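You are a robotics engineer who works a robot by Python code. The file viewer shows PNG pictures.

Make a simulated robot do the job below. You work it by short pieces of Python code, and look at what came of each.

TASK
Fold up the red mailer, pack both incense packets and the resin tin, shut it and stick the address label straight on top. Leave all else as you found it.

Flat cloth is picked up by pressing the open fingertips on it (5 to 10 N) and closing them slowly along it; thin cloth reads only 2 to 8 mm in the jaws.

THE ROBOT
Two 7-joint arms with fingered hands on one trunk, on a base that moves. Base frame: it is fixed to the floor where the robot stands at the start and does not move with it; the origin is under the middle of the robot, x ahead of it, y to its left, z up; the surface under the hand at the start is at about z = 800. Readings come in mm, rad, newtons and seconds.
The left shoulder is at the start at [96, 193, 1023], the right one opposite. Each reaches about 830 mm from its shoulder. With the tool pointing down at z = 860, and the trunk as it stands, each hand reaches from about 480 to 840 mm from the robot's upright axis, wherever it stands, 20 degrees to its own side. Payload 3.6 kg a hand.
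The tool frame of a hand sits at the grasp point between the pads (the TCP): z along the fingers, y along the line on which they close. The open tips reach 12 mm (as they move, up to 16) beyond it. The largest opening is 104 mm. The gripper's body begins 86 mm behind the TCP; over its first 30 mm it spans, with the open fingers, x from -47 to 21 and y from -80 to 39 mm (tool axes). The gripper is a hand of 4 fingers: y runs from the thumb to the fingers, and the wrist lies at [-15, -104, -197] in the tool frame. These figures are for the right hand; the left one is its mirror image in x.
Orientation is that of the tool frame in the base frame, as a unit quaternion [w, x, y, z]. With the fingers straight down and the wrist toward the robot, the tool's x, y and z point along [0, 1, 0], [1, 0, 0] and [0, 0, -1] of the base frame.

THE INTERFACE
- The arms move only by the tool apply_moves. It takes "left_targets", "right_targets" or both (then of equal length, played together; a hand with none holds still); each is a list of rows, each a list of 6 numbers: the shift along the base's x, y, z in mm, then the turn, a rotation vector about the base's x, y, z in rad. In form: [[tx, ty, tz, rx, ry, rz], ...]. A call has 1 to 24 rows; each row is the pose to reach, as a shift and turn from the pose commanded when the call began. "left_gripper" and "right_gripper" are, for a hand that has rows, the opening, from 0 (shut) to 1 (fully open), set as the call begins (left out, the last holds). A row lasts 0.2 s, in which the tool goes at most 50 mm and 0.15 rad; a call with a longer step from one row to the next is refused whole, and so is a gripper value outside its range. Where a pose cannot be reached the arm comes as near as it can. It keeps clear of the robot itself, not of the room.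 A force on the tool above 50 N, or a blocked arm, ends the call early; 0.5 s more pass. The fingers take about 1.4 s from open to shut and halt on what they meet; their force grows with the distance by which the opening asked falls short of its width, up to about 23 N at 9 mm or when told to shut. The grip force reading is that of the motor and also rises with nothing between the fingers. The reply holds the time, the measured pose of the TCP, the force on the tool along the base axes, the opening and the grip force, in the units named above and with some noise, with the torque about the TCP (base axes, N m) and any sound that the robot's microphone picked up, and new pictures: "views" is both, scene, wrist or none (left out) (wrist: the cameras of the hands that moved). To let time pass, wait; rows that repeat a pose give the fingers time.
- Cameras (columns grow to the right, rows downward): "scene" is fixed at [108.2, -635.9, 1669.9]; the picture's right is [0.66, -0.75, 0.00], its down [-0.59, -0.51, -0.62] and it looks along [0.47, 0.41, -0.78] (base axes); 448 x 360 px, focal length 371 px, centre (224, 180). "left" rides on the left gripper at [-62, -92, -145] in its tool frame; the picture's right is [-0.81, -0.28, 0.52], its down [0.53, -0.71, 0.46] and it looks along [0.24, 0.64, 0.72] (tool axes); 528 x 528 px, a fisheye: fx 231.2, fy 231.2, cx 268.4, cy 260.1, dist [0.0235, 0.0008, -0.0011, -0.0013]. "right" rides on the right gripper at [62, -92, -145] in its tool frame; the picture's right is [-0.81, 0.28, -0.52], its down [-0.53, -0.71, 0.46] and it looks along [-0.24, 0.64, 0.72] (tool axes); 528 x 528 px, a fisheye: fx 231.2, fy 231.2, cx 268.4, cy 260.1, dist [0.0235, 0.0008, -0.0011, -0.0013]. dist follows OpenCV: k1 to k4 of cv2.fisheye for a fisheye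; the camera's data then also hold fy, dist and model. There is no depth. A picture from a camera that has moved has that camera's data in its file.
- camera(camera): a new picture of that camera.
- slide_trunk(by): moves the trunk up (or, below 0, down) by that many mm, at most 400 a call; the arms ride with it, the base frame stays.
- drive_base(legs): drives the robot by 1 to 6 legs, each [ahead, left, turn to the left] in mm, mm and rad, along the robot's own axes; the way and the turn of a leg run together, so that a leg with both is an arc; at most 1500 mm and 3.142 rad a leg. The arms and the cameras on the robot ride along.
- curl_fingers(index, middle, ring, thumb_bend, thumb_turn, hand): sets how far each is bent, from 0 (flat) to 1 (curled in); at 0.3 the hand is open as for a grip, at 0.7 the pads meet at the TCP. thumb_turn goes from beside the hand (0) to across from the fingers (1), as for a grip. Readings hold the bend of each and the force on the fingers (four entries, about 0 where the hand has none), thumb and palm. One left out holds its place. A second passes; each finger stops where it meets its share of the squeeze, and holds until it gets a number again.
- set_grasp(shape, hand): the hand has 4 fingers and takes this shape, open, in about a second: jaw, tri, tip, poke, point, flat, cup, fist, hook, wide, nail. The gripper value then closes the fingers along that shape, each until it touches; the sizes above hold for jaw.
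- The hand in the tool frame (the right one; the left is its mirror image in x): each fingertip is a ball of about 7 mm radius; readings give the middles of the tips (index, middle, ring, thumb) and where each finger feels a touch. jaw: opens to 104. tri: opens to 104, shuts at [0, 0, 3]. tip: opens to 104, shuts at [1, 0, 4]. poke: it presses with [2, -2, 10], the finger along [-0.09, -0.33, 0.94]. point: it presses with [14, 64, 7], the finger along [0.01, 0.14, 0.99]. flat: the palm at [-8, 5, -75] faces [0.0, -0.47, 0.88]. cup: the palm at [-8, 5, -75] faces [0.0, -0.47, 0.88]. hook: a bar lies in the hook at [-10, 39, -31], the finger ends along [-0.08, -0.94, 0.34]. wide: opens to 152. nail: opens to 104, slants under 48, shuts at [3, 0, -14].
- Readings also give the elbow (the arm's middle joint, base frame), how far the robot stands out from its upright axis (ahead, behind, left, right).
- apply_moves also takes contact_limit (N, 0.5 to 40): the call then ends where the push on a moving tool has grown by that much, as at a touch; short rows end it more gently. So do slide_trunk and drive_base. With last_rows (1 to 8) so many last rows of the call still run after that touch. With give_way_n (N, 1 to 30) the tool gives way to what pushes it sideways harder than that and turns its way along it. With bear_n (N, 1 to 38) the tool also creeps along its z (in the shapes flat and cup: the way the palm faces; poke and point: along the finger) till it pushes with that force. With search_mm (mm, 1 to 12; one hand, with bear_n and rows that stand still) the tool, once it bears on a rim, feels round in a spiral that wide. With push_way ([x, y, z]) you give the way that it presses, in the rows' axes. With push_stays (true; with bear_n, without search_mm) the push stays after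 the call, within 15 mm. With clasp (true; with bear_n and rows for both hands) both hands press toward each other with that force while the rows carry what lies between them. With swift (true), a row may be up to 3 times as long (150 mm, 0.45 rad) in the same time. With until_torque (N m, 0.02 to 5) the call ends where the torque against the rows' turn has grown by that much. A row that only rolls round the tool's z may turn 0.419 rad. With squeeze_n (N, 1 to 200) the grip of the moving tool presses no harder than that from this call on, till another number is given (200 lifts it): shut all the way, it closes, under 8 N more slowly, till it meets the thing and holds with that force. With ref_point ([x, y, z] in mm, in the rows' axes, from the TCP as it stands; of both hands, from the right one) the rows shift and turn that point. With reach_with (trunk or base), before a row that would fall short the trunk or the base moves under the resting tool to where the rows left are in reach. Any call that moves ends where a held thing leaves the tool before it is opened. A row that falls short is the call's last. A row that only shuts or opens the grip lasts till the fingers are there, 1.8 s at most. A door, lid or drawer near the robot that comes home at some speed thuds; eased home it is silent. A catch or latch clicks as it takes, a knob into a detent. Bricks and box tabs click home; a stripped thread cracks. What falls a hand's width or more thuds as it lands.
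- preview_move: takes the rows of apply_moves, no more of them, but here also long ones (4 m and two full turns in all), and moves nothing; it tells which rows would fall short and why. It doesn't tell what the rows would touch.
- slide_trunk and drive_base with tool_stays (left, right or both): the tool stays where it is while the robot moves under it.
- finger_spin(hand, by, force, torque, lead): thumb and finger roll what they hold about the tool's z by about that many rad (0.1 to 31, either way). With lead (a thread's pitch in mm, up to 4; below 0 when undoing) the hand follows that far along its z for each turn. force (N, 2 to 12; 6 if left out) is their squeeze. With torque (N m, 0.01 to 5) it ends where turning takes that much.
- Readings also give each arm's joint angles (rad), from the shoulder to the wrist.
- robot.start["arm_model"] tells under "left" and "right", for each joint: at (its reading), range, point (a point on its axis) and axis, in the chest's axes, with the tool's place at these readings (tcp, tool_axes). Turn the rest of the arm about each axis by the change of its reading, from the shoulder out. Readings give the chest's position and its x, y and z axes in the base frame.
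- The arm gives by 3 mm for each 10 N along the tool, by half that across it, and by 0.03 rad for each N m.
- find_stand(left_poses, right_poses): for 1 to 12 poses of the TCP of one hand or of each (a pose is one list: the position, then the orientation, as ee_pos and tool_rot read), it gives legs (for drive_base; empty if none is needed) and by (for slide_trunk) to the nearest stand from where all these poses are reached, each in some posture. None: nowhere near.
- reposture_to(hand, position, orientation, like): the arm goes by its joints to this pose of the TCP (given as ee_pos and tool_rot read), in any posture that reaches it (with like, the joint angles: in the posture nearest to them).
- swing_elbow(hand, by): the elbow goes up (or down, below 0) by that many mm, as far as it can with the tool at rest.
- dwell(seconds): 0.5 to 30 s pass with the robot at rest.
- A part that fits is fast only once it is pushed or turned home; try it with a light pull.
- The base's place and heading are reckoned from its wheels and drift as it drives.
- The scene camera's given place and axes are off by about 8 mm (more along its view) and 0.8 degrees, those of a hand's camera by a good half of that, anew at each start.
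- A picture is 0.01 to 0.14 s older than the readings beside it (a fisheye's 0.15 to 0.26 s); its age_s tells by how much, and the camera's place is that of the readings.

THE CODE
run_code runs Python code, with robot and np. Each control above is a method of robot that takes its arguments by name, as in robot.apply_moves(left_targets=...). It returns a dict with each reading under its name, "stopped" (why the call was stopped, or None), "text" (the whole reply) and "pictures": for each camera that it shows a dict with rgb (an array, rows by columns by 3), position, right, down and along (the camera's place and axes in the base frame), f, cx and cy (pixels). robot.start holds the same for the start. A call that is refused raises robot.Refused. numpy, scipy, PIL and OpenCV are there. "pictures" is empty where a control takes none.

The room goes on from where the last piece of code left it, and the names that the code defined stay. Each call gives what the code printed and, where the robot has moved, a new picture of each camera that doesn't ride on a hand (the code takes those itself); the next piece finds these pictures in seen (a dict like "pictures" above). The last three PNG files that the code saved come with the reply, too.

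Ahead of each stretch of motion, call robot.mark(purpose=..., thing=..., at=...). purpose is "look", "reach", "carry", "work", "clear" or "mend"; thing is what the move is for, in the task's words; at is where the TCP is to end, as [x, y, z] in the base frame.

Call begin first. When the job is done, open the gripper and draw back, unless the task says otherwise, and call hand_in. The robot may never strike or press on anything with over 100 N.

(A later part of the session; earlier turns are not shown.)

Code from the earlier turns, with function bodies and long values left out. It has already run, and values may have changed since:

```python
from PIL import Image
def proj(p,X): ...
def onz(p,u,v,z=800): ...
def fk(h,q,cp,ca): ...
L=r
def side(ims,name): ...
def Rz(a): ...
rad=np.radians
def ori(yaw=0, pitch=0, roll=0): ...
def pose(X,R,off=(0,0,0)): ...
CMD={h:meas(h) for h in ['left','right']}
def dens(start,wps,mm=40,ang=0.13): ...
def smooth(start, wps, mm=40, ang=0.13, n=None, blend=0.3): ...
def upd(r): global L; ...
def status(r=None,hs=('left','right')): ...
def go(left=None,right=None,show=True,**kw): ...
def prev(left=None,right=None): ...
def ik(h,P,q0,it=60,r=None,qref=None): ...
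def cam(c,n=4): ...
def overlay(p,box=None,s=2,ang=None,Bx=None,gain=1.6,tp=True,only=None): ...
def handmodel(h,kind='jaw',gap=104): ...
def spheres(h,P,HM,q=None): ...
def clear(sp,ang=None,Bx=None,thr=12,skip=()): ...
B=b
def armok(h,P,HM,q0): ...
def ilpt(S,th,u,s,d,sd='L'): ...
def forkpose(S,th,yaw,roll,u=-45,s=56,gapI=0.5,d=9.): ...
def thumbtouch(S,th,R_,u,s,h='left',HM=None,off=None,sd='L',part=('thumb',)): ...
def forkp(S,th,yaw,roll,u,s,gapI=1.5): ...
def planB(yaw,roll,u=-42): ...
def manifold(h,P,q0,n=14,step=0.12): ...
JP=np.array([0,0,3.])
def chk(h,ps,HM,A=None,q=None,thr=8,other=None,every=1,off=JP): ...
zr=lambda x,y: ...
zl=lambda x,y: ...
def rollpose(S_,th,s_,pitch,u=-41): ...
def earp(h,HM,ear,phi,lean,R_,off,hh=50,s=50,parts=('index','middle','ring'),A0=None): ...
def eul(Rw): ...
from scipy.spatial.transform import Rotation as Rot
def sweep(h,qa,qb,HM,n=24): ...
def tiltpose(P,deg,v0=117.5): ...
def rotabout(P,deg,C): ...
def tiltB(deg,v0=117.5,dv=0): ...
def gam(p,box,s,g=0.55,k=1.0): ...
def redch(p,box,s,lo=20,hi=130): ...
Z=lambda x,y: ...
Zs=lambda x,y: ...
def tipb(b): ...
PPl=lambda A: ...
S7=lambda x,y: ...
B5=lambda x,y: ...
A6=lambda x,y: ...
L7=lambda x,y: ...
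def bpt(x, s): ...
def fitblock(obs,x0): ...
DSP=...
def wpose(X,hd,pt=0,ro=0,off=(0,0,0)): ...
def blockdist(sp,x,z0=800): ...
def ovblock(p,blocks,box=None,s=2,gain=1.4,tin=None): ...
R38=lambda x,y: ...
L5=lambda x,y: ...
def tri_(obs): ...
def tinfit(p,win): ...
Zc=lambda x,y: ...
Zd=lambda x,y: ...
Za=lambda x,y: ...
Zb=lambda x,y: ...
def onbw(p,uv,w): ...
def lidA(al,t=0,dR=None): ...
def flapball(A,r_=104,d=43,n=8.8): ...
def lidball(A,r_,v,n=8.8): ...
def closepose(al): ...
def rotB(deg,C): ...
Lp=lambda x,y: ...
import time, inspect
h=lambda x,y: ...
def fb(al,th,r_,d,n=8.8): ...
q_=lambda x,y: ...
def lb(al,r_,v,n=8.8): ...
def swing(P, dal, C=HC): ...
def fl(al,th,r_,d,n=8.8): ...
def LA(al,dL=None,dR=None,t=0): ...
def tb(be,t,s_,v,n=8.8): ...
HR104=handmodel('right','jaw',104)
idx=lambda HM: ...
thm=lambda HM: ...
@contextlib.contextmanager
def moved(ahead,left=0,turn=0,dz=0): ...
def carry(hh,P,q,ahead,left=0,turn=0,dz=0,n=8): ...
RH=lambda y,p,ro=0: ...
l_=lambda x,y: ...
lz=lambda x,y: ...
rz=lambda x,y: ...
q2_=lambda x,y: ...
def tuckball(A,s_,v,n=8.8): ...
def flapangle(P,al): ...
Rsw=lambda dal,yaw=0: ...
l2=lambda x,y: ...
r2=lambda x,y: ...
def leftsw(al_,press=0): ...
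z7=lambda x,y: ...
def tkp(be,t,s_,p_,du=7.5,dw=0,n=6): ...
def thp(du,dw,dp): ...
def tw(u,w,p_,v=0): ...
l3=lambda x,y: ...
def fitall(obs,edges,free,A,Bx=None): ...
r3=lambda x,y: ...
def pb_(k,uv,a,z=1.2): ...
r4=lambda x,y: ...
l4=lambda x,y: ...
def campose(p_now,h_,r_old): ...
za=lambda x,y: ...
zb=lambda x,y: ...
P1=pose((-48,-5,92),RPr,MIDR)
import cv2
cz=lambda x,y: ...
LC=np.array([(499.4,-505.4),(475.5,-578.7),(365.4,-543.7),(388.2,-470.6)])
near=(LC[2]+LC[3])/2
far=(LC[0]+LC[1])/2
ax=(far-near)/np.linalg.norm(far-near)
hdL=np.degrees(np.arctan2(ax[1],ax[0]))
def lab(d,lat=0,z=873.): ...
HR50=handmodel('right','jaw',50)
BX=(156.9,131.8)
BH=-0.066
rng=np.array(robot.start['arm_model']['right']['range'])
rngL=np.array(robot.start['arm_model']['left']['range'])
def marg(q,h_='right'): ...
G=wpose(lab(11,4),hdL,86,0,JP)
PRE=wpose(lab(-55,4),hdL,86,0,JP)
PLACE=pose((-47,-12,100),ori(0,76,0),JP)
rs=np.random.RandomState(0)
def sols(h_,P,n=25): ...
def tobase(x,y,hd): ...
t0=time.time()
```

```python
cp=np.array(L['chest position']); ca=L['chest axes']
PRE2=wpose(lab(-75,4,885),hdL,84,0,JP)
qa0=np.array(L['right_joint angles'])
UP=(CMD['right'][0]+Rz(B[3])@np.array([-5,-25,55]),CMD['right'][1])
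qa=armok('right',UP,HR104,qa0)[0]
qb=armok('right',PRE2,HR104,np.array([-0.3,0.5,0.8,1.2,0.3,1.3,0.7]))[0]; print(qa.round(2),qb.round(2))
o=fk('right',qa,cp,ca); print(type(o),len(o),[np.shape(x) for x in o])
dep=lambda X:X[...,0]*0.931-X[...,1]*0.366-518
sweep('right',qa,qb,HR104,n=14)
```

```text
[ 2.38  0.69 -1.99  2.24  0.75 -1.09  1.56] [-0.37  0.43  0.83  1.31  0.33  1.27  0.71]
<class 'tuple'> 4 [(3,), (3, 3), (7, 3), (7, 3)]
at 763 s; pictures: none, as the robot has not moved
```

```python
def show_sweep(h_,qa,qb,HM,n=12):
    for t in np.linspace(0,1,n+1):
        q=qa+(qb-qa)*t; p,R_,pts,axs=fk(h_,q,cp,ca); sp=spheres(h_,(p,R_),HM,q)
        allp=np.vstack([v for v in sp.values()]); over=allp[dep(allp)>-allp[:,3]]
        hz=(over[:,2]-over[:,3]).min()-800 if len(over) else 999
        wr=p+R_@np.array([-15 if h_=='right' else 15,-104,-197.])
        print(round(t,2),'tcp',p.round(0),eul(R_),'elb',pts[3].round(0),'wr',wr.round(0),'h',round(hz),'maxdep',round(dep(allp).max()),clear(sp,LA(90,89,101,90),thr=40)[:60])
show_sweep('right',qa,qb,HR104)
```

```text
0.0 tcp [648.  52. 927.] [-0.  8.  0.] elb [ 460. -259. 1198.] wr [ 525.    8. 1107.] h 108 maxdep 133 
0.08 tcp [648. 135. 940.] [11. 12. 15.] elb [ 472. -253. 1146.] wr [ 540.   25. 1101.] h 117 maxdep 102 
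0.17 tcp [653. 191. 972.] [20. 21. 28.] elb [ 472. -247. 1093.] wr [ 557.   30. 1093.] h 169 maxdep 88 
0.25 tcp [ 671.  212. 1011.] [31. 36. 39.] elb [ 461. -241. 1039.] wr [ 577.   21. 1080.] h 177 maxdep 99 
0.33 tcp [ 701.  194. 1043.] [40. 54. 45.] elb [ 437. -236.  989.] wr [ 596.   -3. 1055.] h 127 maxdep 134 
0.42 tcp [ 735.  139. 1054.] [47. 72. 48.] elb [ 403. -231.  944.] wr [ 609.  -41. 1018.] h 82 maxdep 183 
0.5 tcp [ 760.   55. 1037.] [46. 86. 49.] elb [ 358. -227.  907.] wr [607. -92. 967.] h 64 maxdep 234 
0.58 tcp [762. -50. 996.] [39. 94. 48.] elb [ 305. -223.  880.] wr [ 584. -151.  906.] h 16 maxdep 269 forearm-table:16
0.67 tcp [ 728. -162.  941.] [25. 96. 46.] elb [ 245. -219.  866.] wr [ 534. -216.  844.] h -28 maxdep 270 flange-table:36 wrist-table:-14 forearm-table:-28
0.75 tcp [ 656. -270.  887.] [ 8. 93. 40.] elb [ 183. -215.  865.] wr [ 455. -281.  791.] h -67 maxdep 230 thumb-table:33 palm-table:27 flange-table:-16 wrist-table:-6
0.83 tcp [ 552. -364.  853.] [-9. 88. 31.] elb [ 120. -210.  879.] wr [ 350. -341.  761.] h -46 maxdep 154 thumb-table:-7 thenar-table:5 palm-table:1 flange-table:-46 
0.92 tcp [ 428. -435.  851.] [-22.  85.  17.] elb [  61. -206.  908.] wr [ 228. -392.  762.] h -15 maxdep 55 thumb-table:-15 thenar-table:2 palm-table:9
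1.0 tcp [ 304. -480.  885.] [-30.  84.  -0.] elb [   9. -202.  951.] wr [ 102. -432.  802.] h 999 maxdep -49
at 763 s; pictures: none, as the robot has not moved
```

```python
def score(qa,qb,HM,n=14):
    hz=999;md=-999;dv=0;lo=999
    p0=fk('right',qa,cp,ca)[0]; p1=fk('right',qb,cp,ca)[0]; d=(p1-p0)/np.linalg.norm(p1-p0)
    for t in np.linspace(0,1,n+1):
        q=qa+(qb-qa)*t; p,R_,pts,axs=fk('right',q,cp,ca); sp=spheres('right',(p,R_),HM,q)
        allp=np.vstack([v for v in sp.values()]); dd=-dep(allp); zz=allp[:,2]-800
        dist=np.where(dd<0,zz,np.where(zz>0,np.hypot(dd,zz),dd))-allp[:,3]
        hz=min(hz,dist.min()); md=max(md,(dep(allp)+allp[:,3]).max()); e=p-p0; dv=max(dv,np.linalg.norm(e-d*np.clip(e@d,0,np.linalg.norm(p1-p0)))); lo=min(lo,p[2]-min(p0[2],p1[2]))
    return hz,md,dv,lo
res=[]
for z in (930,980):
  for back in (-60,):
    for pp in (55,70,84):
      for lat in (4,120):
        P=wpose(lab(back,lat,z),hdL,pp,0,JP)
        seen_=[]
        for q0 in ([-0.3,0.5,0.8,1.2,0.3,1.3,0.7],[-0.5,0.9,0.2,1.5,1.,1.5,0.],[-0.4,1.3,-0.4,1.6,1.3,1.8,-0.4],[0,0.1,1,1.6,-0.3,1,1]):
            q,e,_,_=armok('right',P,HR104,np.array(q0))
            if e<1: res.append((score(qa,q,HR104),z,pp,lat,q,marg(q).min()))
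res.sort(key=lambda x:-x[0][0])
for s_,z,pp,lat,q,m in res[:14]: print(np.round(s_),z,pp,lat,q.round(1),round(m,2))
```

```text
[ 76. 191. 252.   0.] 980 55 120 [-0.7  0.1  1.2  2.3 -0.3  0.4  1.4] 0.21
[ 75. 196. 295.   0.] 980 70 120 [-0.4  0.   1.1  2.2 -0.3  0.6  1.3] 0.32
[ 66. 159. 230. -10.] 980 55 120 [-0.9  0.2  1.1  2.3  0.4  0.4  0.7] 0.21
[ 65. 171. 244.  -0.] 980 70 120 [-0.7  0.2  1.   2.2  0.4  0.6  0.6] 0.33
[ 64. 197. 256.  -5.] 930 55 120 [-0.6  0.1  1.1  2.2 -0.4  0.5  1.3] 0.3
[ 62. 197. 327.   0.] 980 84 120 [-0.2 -0.   1.1  2.1 -0.2  0.8  1.1] 0.37
[ 50. 141. 227. -35.] 980 55 120 [-1.2  0.4  1.   2.3  0.9  0.6  0.3] 0.0
[ 49. 205. 297.   0.] 930 70 120 [-0.4 -0.   1.1  2.1 -0.3  0.7  1.2] 0.4
[ 43. 182. 256.   0.] 980 84 120 [-0.5  0.2  0.9  2.1  0.4  0.9  0.6] 0.46
[ 42. 178. 237. -25.] 930 70 120 [-0.6  0.2  0.9  2.1  0.3  0.7  0.6] 0.45
[ 41. 258. 209.  -4.] 980 55 4 [-0.7  0.4  1.3  1.9 -0.3  0.6  1.5] 0.48
[ 41. 141. 220. -38.] 980 70 120 [-1.2  0.5  0.8  2.2  1.   1.   0. ] 0.0
[ 34. 141. 199. -39.] 980 84 120 [-1.1  0.7  0.6  2.1  1.1  1.4 -0.1] 0.04
[ 32. 273. 247.   0.] 980 70 4 [-0.4  0.3  1.3  1.8 -0.2  0.8  1.3] 0.69
at 763 s; pictures: none, as the robot has not moved
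```

```python
res=[]
for X in [(620,-120,960),(600,-220,960),(560,-300,950),(650,-50,960),(600,-220,1010)]:
  for hd in (0,20):
    for pp in (50,70):
        P=wpose(X,hd,pp,0,JP)
        for q0 in ([0.3,0.3,-0.2,2.0,0.3,0.3,0.1],[0.6,0.7,-0.7,2.1,1.0,0.5,-0.5],[0,0.2,0.5,2,-0.3,0.4,0.8],[1.0,0.6,-1.0,2.1,0.3,0.2,0.5]):
            q,e,_,_=armok('right',P,HR104,np.array(q0))
            if e<1 and q[5]>0.1:
                s_=score(qa,q,HR104,10)
                if s_[2]<190 and s_[0]>40: res.append((s_,X,hd,pp,q,marg(q).min()))
res.sort(key=lambda x:x[0][2])
for s_,X,hd,pp,q,m in res[:16]:
    path=smooth(wpose(X,hd,pp,0,JP),[wpose((450,-400,930),-12,76,0,JP),PRE2,G],mm=45); qq=q; mm=9; em=0
    for P in path: qq,e,_,_=armok('right',P,HR104,qq); mm=min(mm,marg(qq).min()); em=max(em,e)
    print(np.round(s_),X,hd,pp,q.round(1),round(m,2),'->',qq.round(1),round(mm,2),round(em))
```

```text
[ 48. 161.  83. -41.] (600, -220, 960) 20 70 [-0.1  1.9 -0.4  2.   1.5  1.4 -0.2] 0.48 -> [ 1.5  1.6 -2.6  1.4  1.9  2.   0.2] 0.0 36
[ 85. 192.  93.  -2.] (600, -220, 960) 20 50 [-0.5  1.2  0.8  2.2  0.5  0.2  0.6] 0.33 -> [-0.2  0.6  0.7  1.2  0.4  1.2  0.6] 0.33 0
[ 82. 188.  93.  -4.] (600, -220, 960) 20 50 [-0.6  1.2  0.8  2.2  0.7  0.2  0.5] 0.33 -> [-0.2  0.6  0.6  1.2  0.5  1.3  0.5] 0.33 0
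[108. 199.  96.   0.] (600, -220, 1010) 20 50 [-0.8  1.2  1.1  2.3  0.5  0.1  0.8] 0.26 -> [-0.2  0.6  0.7  1.2  0.4  1.2  0.6] 0.26 0
[ 72. 177.  98. -11.] (600, -220, 960) 20 50 [-0.8  1.2  0.9  2.2  1.1  0.3  0.2] 0.33 -> [-0.3  0.8  0.4  1.2  0.9  1.4  0.4] 0.33 0
[ 54. 207.  98. -27.] (560, -300, 950) 20 50 [-0.9  1.1  1.   2.   0.5  0.5  0.8] 0.2 -> [-0.2  0.6  0.6  1.2  0.5  1.3  0.5] 0.32 0
[103. 209.  98.   0.] (600, -220, 960) 20 50 [-0.4  1.1  0.7  2.2 -0.1  0.1  1.3] 0.33 -> [ 0.   0.4  1.   1.2 -0.1  1.2  0.9] 0.33 0
[ 59. 211.  99. -21.] (560, -300, 950) 20 50 [-0.9  1.1  1.   2.   0.4  0.5  0.9] 0.26 -> [-0.2  0.6  0.6  1.2  0.5  1.2  0.6] 0.37 0
[108. 189.  99.  -1.] (600, -220, 1010) 20 50 [-0.9  1.2  1.1  2.3  0.8  0.1  0.5] 0.26 -> [-0.3  0.7  0.5  1.2  0.6  1.3  0.5] 0.26 0
[100. 179. 104.  -5.] (600, -220, 1010) 20 50 [-1.1  1.2  1.3  2.3  1.1  0.2  0.2] 0.07 -> [-0.4  0.9  0.3  1.2  1.   1.5  0.3] 0.14 0
[ 41. 215. 107.  -2.] (560, -300, 950) 20 70 [-0.4  1.   0.6  1.8  0.5  0.8  0.6] 0.69 -> [-0.2  0.6  0.6  1.2  0.5  1.3  0.5] 0.63 0
[102. 176. 108.  -9.] (600, -220, 1010) 20 70 [-0.6  1.2  0.7  2.1  1.   0.6  0.1] 0.37 -> [-0.3  0.8  0.4  1.2  0.8  1.4  0.4] 0.38 0
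[ 88. 230. 113.   0.] (560, -300, 950) 20 50 [-0.6  1.   0.9  2.  -0.1  0.5  1.3] 0.53 -> [ 0.   0.4  0.9  1.2 -0.   1.2  0.9] 0.52 0
[ 69. 185. 116.  -5.] (600, -220, 960) 20 70 [-0.2  1.   0.4  2.   0.6  0.5  0.4] 0.48 -> [-0.2  0.7  0.6  1.2  0.6  1.3  0.5] 0.47 0
[ 70. 189. 122.  -2.] (600, -220, 960) 20 70 [-0.2  1.   0.4  2.   0.5  0.5  0.5] 0.48 -> [-0.2  0.6  0.6  1.2  0.5  1.3  0.6] 0.47 0
[101. 188. 123.   0.] (600, -220, 1010) 20 70 [-0.3  1.   0.6  2.1  0.6  0.4  0.5] 0.37 -> [-0.2  0.6  0.6  1.2  0.5  1.3  0.6] 0.38 0
at 763 s; pictures: none, as the robot has not moved
```

```python
MIDP=wpose((590,-240,990),20,55,0,JP)
qm,e,_,_=armok('right',MIDP,HR104,np.array([-0.5,1.15,0.8,2.15,0.4,0.3,0.7])); print(qm.round(2),e,np.round(score(qa,qm,HR104)))
quat=lambda R_:Rot.from_matrix(R_).as_quat()[[3,0,1,2]].tolist()
robot.mark(purpose='reach',thing='address label',at=G[0].tolist())
r=go(right=smooth(CMD['right'],[(CMD['right'][0]+[0,0,25],CMD['right'][1]),UP],mm=30),right_gripper=0.55,show=False)
print(np.round(score(np.array(r['right_joint angles']),qm,HR104)))
r=robot.reposture_to(hand='right',position=MIDP[0].tolist(),orientation=quat(MIDP[1]),like=qm.tolist())
upd(r); CMD['right']=MIDP; status(r)
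pL=cam('left',6); pR=cam('right',3)
side([gam(pL,(200,120,380,330),5,0.5),gam(pR,(0,0,528,528),2,0.7)],'o.png')
```

```text
[-0.62  1.11  0.87  2.17  0.43  0.27  0.8 ] 0.006876808656118046 [107. 201. 104.  -1.]
[107. 200. 101.  -1.]
t=770.0 stopped=None
 left: box=[-17.6 217.6  89.3] err=[ 0.4 -0.4  1.6] rerr=0.007 F=[ 0.5  0.2 -0.1] T=[0.04, 0.02, 0.03] gap=102.1 ff=[0.0, 0.1, 0.0, 0.0, 0.0, 0.0]
   tips=[[-22.2, 157.7, 94.5], [-4.6, 159.9, 93.8], [10.7, 160.6, 95.7], [-19.0, 276.9, 79.0]] q=[1.75, 1.11, -1.32, 1.67, 2.0, -0.96, -0.91] elb=[-223.  542.  290.]
 right: box=[-236.6 -290.7  192.5] err=[ 0.1 -0.2  0.8] rerr=0.004 F=[-0.4 -0.2  0.2] T=[0.02, 0.0, 0.04] gap=57.0 ff=[0.0, 0.0, 0.0, 0.0, 0.1, 0.0]
   tips=[[-214.4, -282.3, 218.7], [-211.7, -298.8, 219.8], [-212.5, -316.0, 222.0], [-254.6, -292.8, 160.9]] q=[-0.6, 1.1, 0.86, 2.17, 0.41, 0.26, 0.81] elb=[-735. -285.  271.]
at 770 s; pictures: scene, o.png
```

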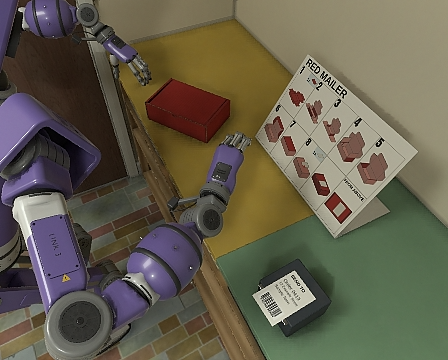

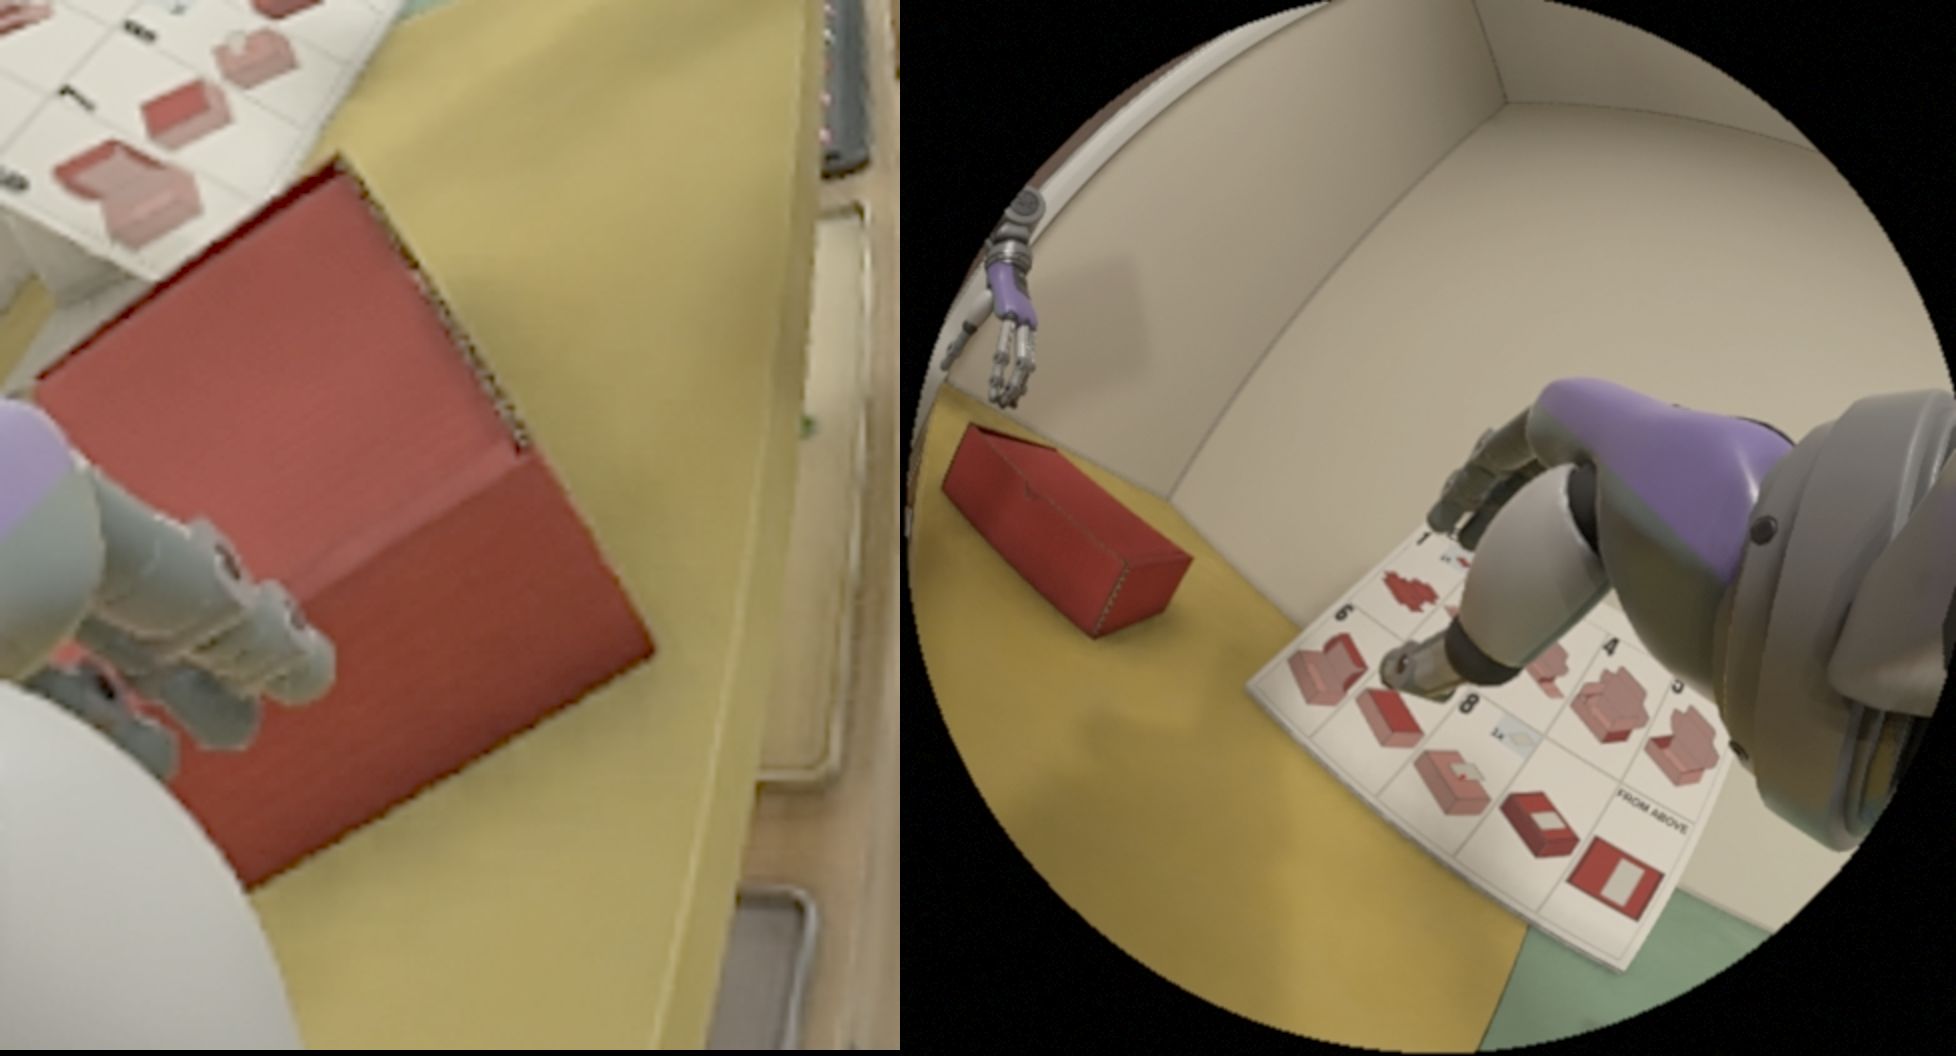

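```python
import inspect
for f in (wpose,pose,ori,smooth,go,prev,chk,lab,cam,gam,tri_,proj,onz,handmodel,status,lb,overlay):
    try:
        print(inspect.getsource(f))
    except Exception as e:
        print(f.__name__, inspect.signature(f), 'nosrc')
print(CMD)
print(status())
```

```text
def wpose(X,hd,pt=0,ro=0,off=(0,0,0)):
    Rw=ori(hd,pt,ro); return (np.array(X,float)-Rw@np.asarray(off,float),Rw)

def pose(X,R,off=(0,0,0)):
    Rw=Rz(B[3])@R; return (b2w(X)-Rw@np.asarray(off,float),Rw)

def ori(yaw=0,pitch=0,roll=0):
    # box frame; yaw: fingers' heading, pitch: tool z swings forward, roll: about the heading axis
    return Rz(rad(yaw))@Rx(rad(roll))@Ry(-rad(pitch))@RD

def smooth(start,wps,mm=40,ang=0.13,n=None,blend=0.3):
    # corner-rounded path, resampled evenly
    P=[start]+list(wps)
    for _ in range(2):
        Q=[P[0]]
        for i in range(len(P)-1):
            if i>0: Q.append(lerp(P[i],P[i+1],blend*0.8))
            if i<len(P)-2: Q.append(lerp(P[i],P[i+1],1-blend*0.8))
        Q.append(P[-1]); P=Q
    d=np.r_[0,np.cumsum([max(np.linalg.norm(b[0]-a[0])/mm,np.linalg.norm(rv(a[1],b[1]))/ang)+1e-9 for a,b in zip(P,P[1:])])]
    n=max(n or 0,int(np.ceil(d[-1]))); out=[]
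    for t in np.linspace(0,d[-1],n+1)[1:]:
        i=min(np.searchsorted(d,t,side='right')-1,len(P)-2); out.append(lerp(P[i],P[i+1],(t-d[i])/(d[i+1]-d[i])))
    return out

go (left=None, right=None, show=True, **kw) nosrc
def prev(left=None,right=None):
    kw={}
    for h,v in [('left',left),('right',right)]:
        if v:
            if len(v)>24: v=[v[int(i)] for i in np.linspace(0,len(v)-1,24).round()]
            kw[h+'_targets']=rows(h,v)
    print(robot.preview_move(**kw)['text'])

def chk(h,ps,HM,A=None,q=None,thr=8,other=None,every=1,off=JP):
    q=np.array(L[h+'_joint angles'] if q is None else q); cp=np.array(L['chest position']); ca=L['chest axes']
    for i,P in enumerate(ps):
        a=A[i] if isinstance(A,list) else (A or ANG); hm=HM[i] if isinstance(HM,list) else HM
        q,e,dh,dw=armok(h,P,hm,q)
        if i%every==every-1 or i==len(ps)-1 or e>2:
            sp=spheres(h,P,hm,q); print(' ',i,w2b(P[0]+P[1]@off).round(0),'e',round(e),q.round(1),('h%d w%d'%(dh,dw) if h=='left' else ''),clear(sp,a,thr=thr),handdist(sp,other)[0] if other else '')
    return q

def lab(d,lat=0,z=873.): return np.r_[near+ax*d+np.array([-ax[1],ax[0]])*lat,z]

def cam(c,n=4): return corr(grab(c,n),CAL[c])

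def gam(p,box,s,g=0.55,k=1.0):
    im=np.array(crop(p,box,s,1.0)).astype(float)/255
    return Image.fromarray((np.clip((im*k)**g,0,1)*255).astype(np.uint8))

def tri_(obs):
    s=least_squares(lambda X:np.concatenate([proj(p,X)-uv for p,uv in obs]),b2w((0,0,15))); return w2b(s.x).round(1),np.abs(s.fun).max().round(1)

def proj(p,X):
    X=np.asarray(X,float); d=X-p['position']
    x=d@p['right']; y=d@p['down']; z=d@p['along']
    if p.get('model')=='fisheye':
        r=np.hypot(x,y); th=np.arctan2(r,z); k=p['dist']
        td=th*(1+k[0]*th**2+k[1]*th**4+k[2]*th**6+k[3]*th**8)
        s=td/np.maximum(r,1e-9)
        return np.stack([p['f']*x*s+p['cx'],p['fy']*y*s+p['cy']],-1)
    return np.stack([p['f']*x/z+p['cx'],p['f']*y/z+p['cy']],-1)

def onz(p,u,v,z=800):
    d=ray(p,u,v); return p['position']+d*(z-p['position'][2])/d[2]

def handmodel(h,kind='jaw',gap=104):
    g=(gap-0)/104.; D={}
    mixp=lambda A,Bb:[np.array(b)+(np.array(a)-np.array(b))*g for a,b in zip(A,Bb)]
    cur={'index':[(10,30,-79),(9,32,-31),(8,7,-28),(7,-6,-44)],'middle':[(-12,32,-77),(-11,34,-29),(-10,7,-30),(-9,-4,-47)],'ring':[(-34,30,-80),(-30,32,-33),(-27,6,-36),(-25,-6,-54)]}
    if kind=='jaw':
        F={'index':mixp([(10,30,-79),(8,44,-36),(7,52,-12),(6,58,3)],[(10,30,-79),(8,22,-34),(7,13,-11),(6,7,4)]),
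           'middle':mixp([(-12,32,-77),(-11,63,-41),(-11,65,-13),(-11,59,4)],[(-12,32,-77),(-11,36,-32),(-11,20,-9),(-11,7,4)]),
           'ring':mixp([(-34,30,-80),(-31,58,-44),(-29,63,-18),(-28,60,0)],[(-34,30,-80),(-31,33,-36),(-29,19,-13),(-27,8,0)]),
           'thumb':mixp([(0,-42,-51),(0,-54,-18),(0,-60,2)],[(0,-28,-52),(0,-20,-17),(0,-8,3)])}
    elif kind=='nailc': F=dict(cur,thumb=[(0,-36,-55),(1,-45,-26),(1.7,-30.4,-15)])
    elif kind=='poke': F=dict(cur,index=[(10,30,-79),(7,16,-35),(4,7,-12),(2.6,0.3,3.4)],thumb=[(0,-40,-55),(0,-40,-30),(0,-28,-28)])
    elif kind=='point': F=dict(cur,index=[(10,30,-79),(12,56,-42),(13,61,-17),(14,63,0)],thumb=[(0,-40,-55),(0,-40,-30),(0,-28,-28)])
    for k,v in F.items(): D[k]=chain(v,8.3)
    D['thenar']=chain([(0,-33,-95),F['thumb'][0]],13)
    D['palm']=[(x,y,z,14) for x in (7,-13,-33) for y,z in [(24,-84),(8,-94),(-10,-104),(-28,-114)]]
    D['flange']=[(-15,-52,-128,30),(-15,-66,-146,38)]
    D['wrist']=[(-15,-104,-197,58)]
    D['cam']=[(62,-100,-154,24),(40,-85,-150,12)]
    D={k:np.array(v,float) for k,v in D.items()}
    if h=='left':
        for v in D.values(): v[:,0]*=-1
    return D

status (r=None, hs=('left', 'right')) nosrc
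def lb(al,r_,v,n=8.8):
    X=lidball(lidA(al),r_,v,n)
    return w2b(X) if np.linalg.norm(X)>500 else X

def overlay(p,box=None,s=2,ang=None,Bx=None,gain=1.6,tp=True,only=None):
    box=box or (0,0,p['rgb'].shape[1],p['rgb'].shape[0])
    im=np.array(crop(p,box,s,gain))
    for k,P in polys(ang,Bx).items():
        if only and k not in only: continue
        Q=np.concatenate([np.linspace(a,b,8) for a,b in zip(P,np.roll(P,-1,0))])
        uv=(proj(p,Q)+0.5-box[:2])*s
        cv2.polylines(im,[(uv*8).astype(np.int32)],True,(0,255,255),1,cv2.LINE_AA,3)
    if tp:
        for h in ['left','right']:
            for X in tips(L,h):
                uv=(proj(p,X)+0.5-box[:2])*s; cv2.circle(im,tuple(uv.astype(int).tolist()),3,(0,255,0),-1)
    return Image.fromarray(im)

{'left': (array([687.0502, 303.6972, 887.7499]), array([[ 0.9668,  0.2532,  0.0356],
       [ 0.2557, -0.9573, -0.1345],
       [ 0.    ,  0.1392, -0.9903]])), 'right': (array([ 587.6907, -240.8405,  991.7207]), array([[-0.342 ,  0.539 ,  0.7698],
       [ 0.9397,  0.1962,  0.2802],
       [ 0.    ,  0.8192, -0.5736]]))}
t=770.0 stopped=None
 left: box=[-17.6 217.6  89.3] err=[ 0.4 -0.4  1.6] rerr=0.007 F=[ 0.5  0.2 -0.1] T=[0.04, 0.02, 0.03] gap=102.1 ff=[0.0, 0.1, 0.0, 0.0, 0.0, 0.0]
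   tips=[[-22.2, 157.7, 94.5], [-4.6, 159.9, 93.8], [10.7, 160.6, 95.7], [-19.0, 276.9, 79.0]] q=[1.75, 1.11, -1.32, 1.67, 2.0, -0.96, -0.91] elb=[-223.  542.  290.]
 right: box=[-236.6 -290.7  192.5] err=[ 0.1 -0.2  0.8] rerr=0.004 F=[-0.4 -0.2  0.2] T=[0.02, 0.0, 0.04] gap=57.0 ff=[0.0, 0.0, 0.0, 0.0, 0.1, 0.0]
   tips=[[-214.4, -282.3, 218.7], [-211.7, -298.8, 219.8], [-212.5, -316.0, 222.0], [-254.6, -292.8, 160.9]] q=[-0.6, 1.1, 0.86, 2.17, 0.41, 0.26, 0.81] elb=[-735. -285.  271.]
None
at 770 s; pictures: none, as the robot has not moved
```

```python
ps=cam('scene'); pr=cam('right'); pl=cam('left')
def mk(p,pts,box,s,g=0.7):
    im=np.array(gam(p,box,s,g))
    for X in pts:
        uv=(proj(p,np.array(X,float))+0.5-box[:2])*s
        if np.all(np.abs(uv)<1e4): cv2.circle(im,tuple(uv.astype(int).tolist()),3,(0,255,0),-1)
    return Image.fromarray(im)
print(LC)
mk(ps,LC,(0,0,448,360),3).save('a.png')
mk(pr,LC,(0,0,528,528),2).save('b.png')
mk(pl,LC,(0,0,528,528),2).save('c.png')
P1=wpose((450,-400,930),-12,76,0,JP); PRE2=wpose(lab(-75,4,885),hdL,84,0,JP); G=wpose(lab(11,4),hdL,86,0,JP)
path=smooth(CMD['right'],[P1,PRE2]); print(len(path)); prev(right=path+dens(PRE2,[G]) if False else path)
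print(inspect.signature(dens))
```

```text
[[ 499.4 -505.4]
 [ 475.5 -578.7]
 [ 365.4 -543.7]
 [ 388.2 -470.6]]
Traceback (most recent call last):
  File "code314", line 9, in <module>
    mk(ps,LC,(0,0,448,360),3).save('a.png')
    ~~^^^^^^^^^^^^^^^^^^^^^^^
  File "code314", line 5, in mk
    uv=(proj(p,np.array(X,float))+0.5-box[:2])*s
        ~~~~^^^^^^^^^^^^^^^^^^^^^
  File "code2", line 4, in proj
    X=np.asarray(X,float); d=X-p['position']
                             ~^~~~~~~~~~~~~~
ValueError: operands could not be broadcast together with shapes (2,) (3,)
at 770 s; pictures: none, as the robot has not moved
```

```python
LC3=[np.r_[c,873.] for c in LC]
mk(ps,LC3,(0,0,448,360),3).save('a.png')
mk(pr,LC3,(0,0,528,528),2).save('b.png')
mk(pl,LC3,(0,0,528,528),2).save('c.png')
P1=wpose((450,-400,930),-12,76,0,JP); PRE2=wpose(lab(-75,4,885),hdL,84,0,JP); G=wpose(lab(11,4),hdL,86,0,JP)
path=smooth(CMD['right'],[P1,PRE2]); print(len(path)); prev(right=path)
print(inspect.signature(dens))
for P in path: print(P[0].round(0))
```

```text
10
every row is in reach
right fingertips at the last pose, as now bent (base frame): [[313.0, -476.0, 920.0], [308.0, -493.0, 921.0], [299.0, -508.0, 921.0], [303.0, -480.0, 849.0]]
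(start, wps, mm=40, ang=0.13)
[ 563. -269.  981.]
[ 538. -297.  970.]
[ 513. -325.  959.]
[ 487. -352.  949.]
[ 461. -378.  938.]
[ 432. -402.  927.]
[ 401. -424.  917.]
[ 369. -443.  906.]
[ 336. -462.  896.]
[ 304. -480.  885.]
at 770 s; pictures: scene, a.png, b.png, c.png
```

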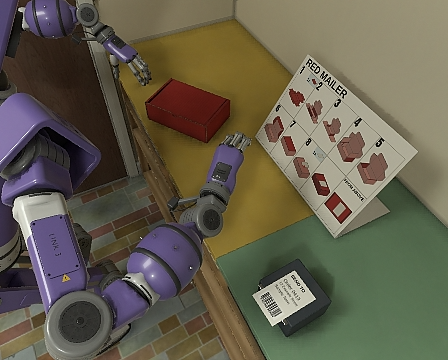

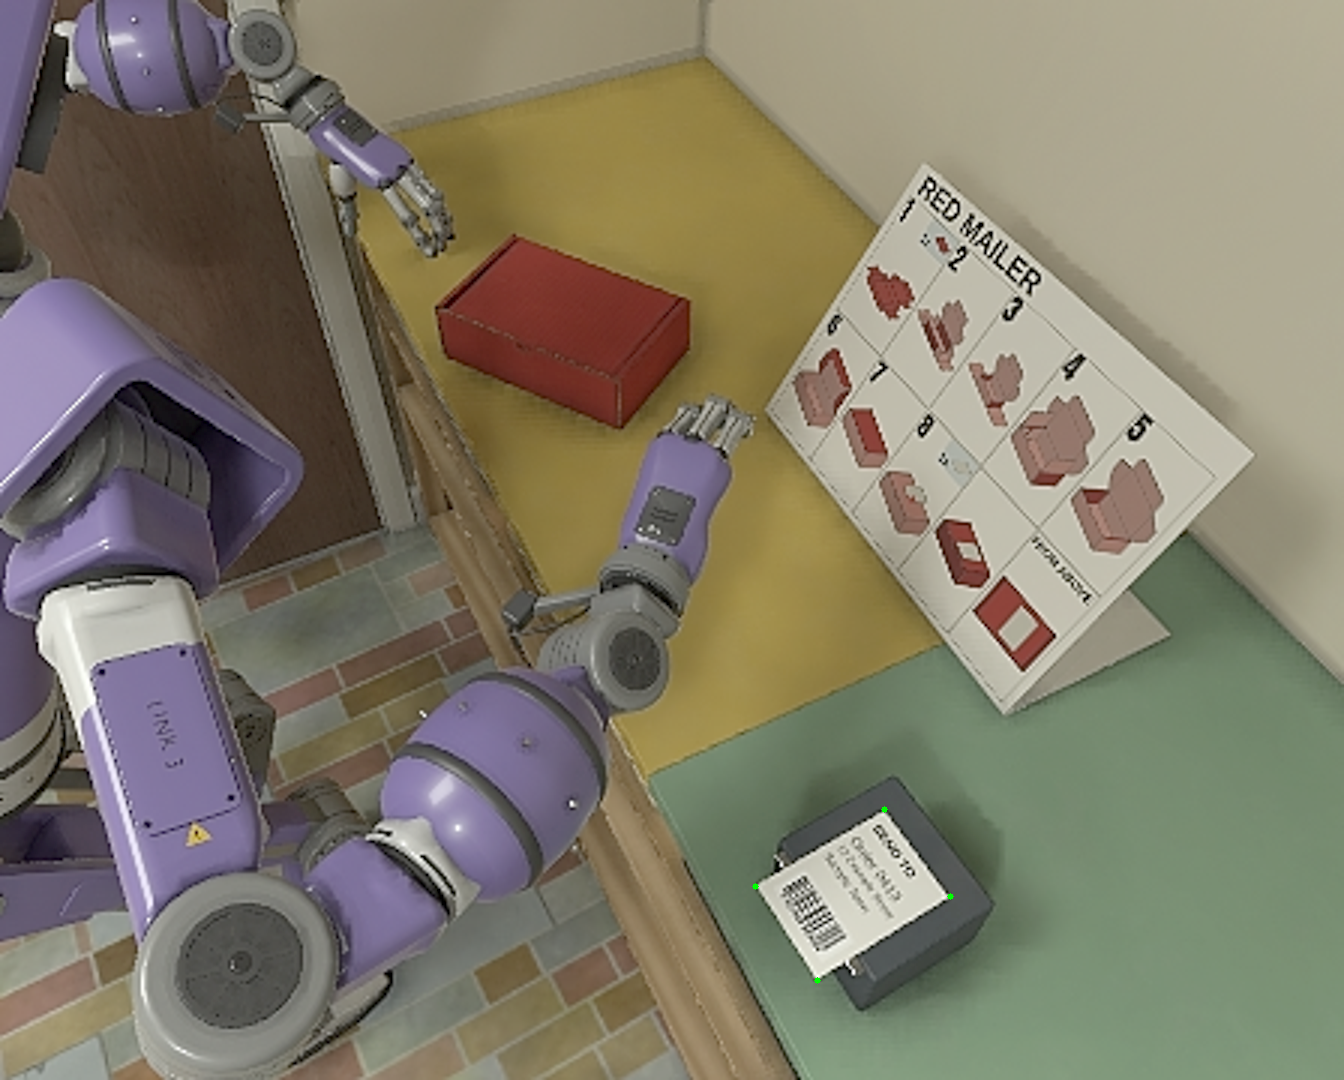

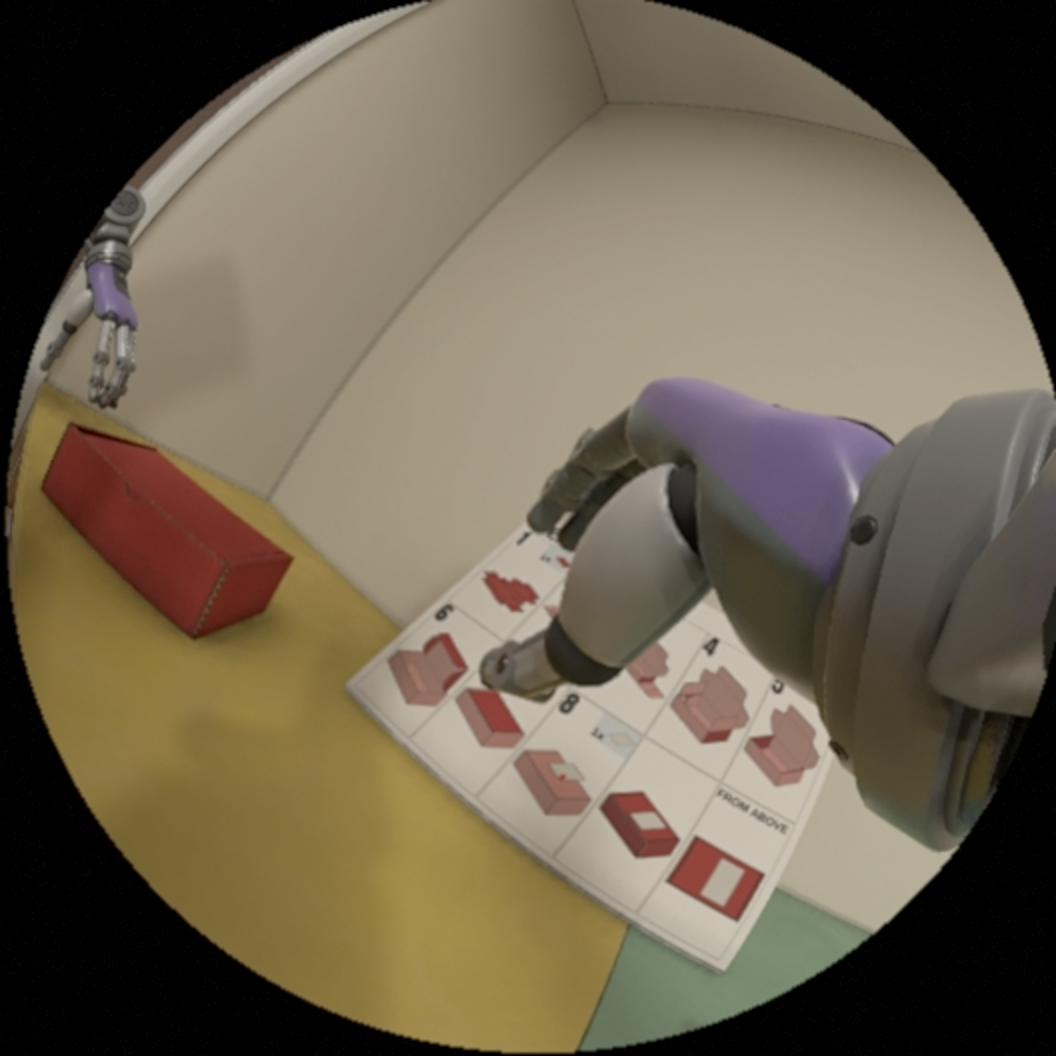

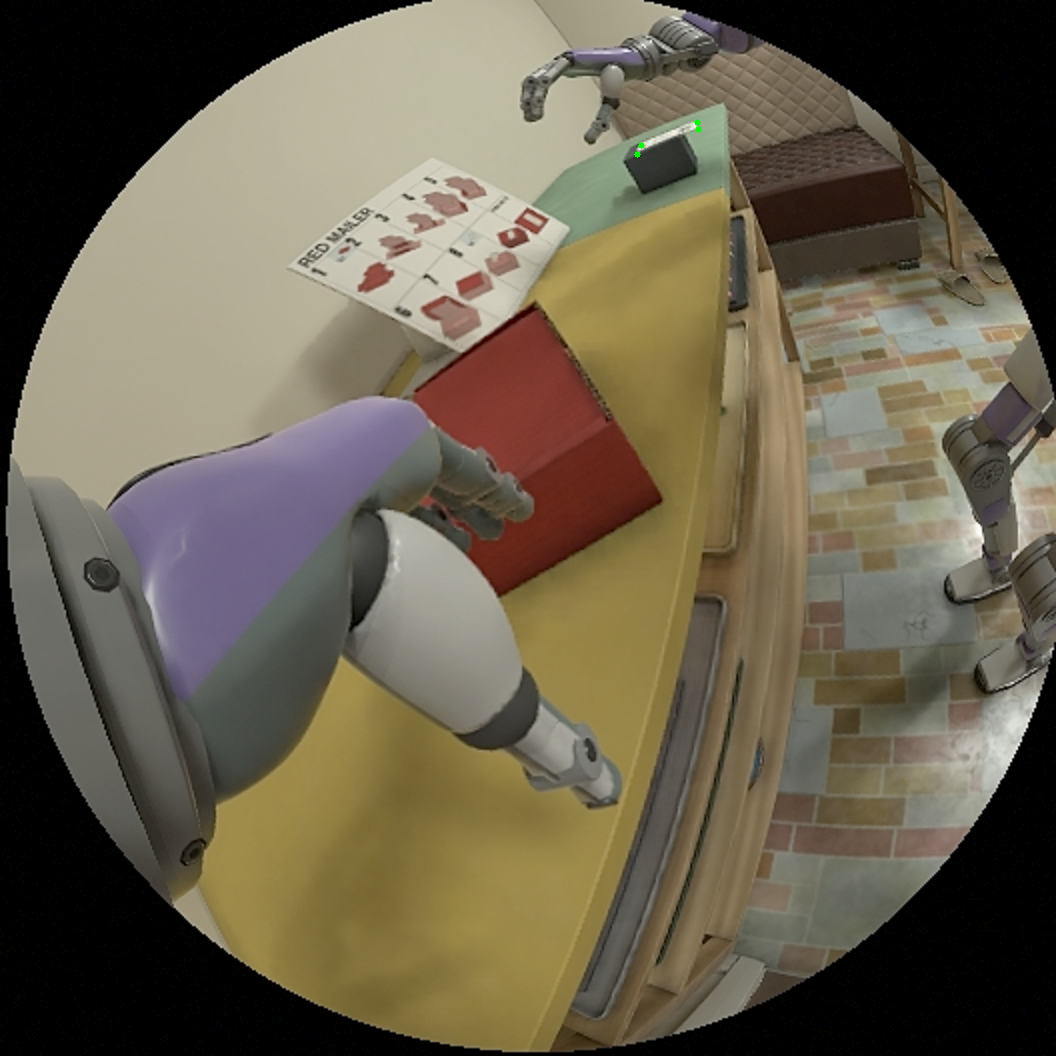

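```python
def clr(h,Ps,HM,q=None):
    q=np.array(L[h+'_joint angles'] if q is None else q)
    for i,P in enumerate(Ps):
        q,e,dh,dw=armok(h,P,HM,q); sp=spheres(h,P,HM,q); out={}
        for k,v in sp.items():
            v=np.array(v)
            d=v[:,0]*0.931-v[:,1]*0.366-518; z=v[:,2]-800
            dc=np.where((d>0)&(z>0),z,np.where(z>0,np.hypot(d,z),np.where(d<0,-d,-1)))-v[:,3]
            c,s=np.cos(rad(-17.8)),np.sin(rad(-17.8)); a=(v[:,0]-459.1)*c+(v[:,1]+533.9)*s; b=-(v[:,0]-459.1)*s+(v[:,1]+533.9)*c
            dd=np.linalg.norm(np.maximum(np.abs(np.c_[a,b,z-36.5])-[53,58,36.5],0),axis=1)-v[:,3]
            if dc.min()<35: out[k+'/ctr']=round(dc.min())
            if dd.min()<35: out[k+'/dsp']=round(dd.min())
        print(i,P[0].round(0),'e',round(e),q.round(1),out)
    return q
HR57=handmodel('right','jaw',57)
q=clr('right',path+dens(PRE2,[G]),HR57)
print(DSP,near,ax)
```

```text
0 [ 563. -269.  981.] e 0 [-0.6  0.9  0.8  2.2  0.4  0.3  0.7] {}
1 [ 538. -297.  970.] e 0 [-0.5  0.8  0.8  2.1  0.4  0.4  0.7] {}
2 [ 513. -325.  959.] e 0 [-0.5  0.7  0.8  2.1  0.3  0.5  0.6] {}
3 [ 487. -352.  949.] e 0 [-0.5  0.6  0.8  2.   0.3  0.6  0.6] {}
4 [ 461. -378.  938.] e 0 [-0.4  0.5  0.8  1.9  0.3  0.7  0.6] {}
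5 [ 432. -402.  927.] e 0 [-0.4  0.5  0.8  1.9  0.3  0.8  0.6] {}
6 [ 401. -424.  917.] e 0 [-0.4  0.4  0.8  1.7  0.3  0.9  0.6] {}
7 [ 369. -443.  906.] e 0 [-0.4  0.4  0.8  1.6  0.4  1.   0.6] {}
8 [ 336. -462.  896.] e 0 [-0.4  0.4  0.8  1.5  0.4  1.1  0.6] {}
9 [ 304. -480.  885.] e 0 [-0.4  0.4  0.8  1.3  0.4  1.3  0.7] {}
10 [ 331. -488.  881.] e 0 [-0.3  0.5  0.8  1.3  0.4  1.2  0.7] {}
11 [ 358. -497.  877.] e 0 [-0.2  0.5  0.7  1.2  0.4  1.2  0.6] {'thumb/ctr': 32}
12 [ 386. -506.  873.] e 0 [-0.2  0.6  0.7  1.2  0.3  1.2  0.6] {'index/dsp': 32, 'middle/dsp': 32, 'ring/dsp': 35, 'thumb/ctr': 28, 'thumb/dsp': 17}
[ 459.097  -533.9114   -0.3104  104.828   115.7151   72.8522] [ 376.8  -507.15] [ 0.9537 -0.3008]
at 770 s; pictures: none, as the robot has not moved
```

```python
robot.mark(purpose='reach',thing='address label',at=[float(x) for x in G[0].round(0)])
r=go(right=path)
pr=cam('right'); ps=cam('scene')
mk(pr,LC3,(0,0,528,528),2).save('a.png')
mk(ps,LC3,(150,200,400,360),6).save('b.png')
```

```text
t=772.5 stopped=None
 left: box=[-17.6 217.5  89.4] err=[ 0.3 -0.5  1.7] rerr=0.007 F=[0.5 0.5 0.5] T=[-0.03, 0.02, -0.02] gap=102.1 ff=[0.0, 0.0, 0.0, 0.0, 0.1, 0.0]
   tips=[[-22.2, 157.6, 94.6], [-4.6, 159.8, 93.9], [10.7, 160.5, 95.8], [-19.0, 276.8, 79.1]] q=[1.75, 1.11, -1.32, 1.67, 2.0, -0.96, -0.91] elb=[-223.  542.  290.]
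 right: box=[-567.9 -459.2   85.9] err=[-0.9  0.7  0.6] rerr=0.006 F=[ 0.7  0.5 -0.2] T=[-0.05, 0.02, 0.0] gap=57.0 ff=[0.0, 0.0, 0.0, 0.0, 0.0, 0.1]
   tips=[[-558.7, -458.1, 120.1], [-567.2, -472.5, 121.3], [-578.9, -485.4, 121.7], [-568.1, -458.9, 49.5]] q=[-0.38, 0.43, 0.81, 1.31, 0.36, 1.28, 0.69] elb=[-792. -125.  154.]
at 772 s; pictures: scene, a.png, b.png
```

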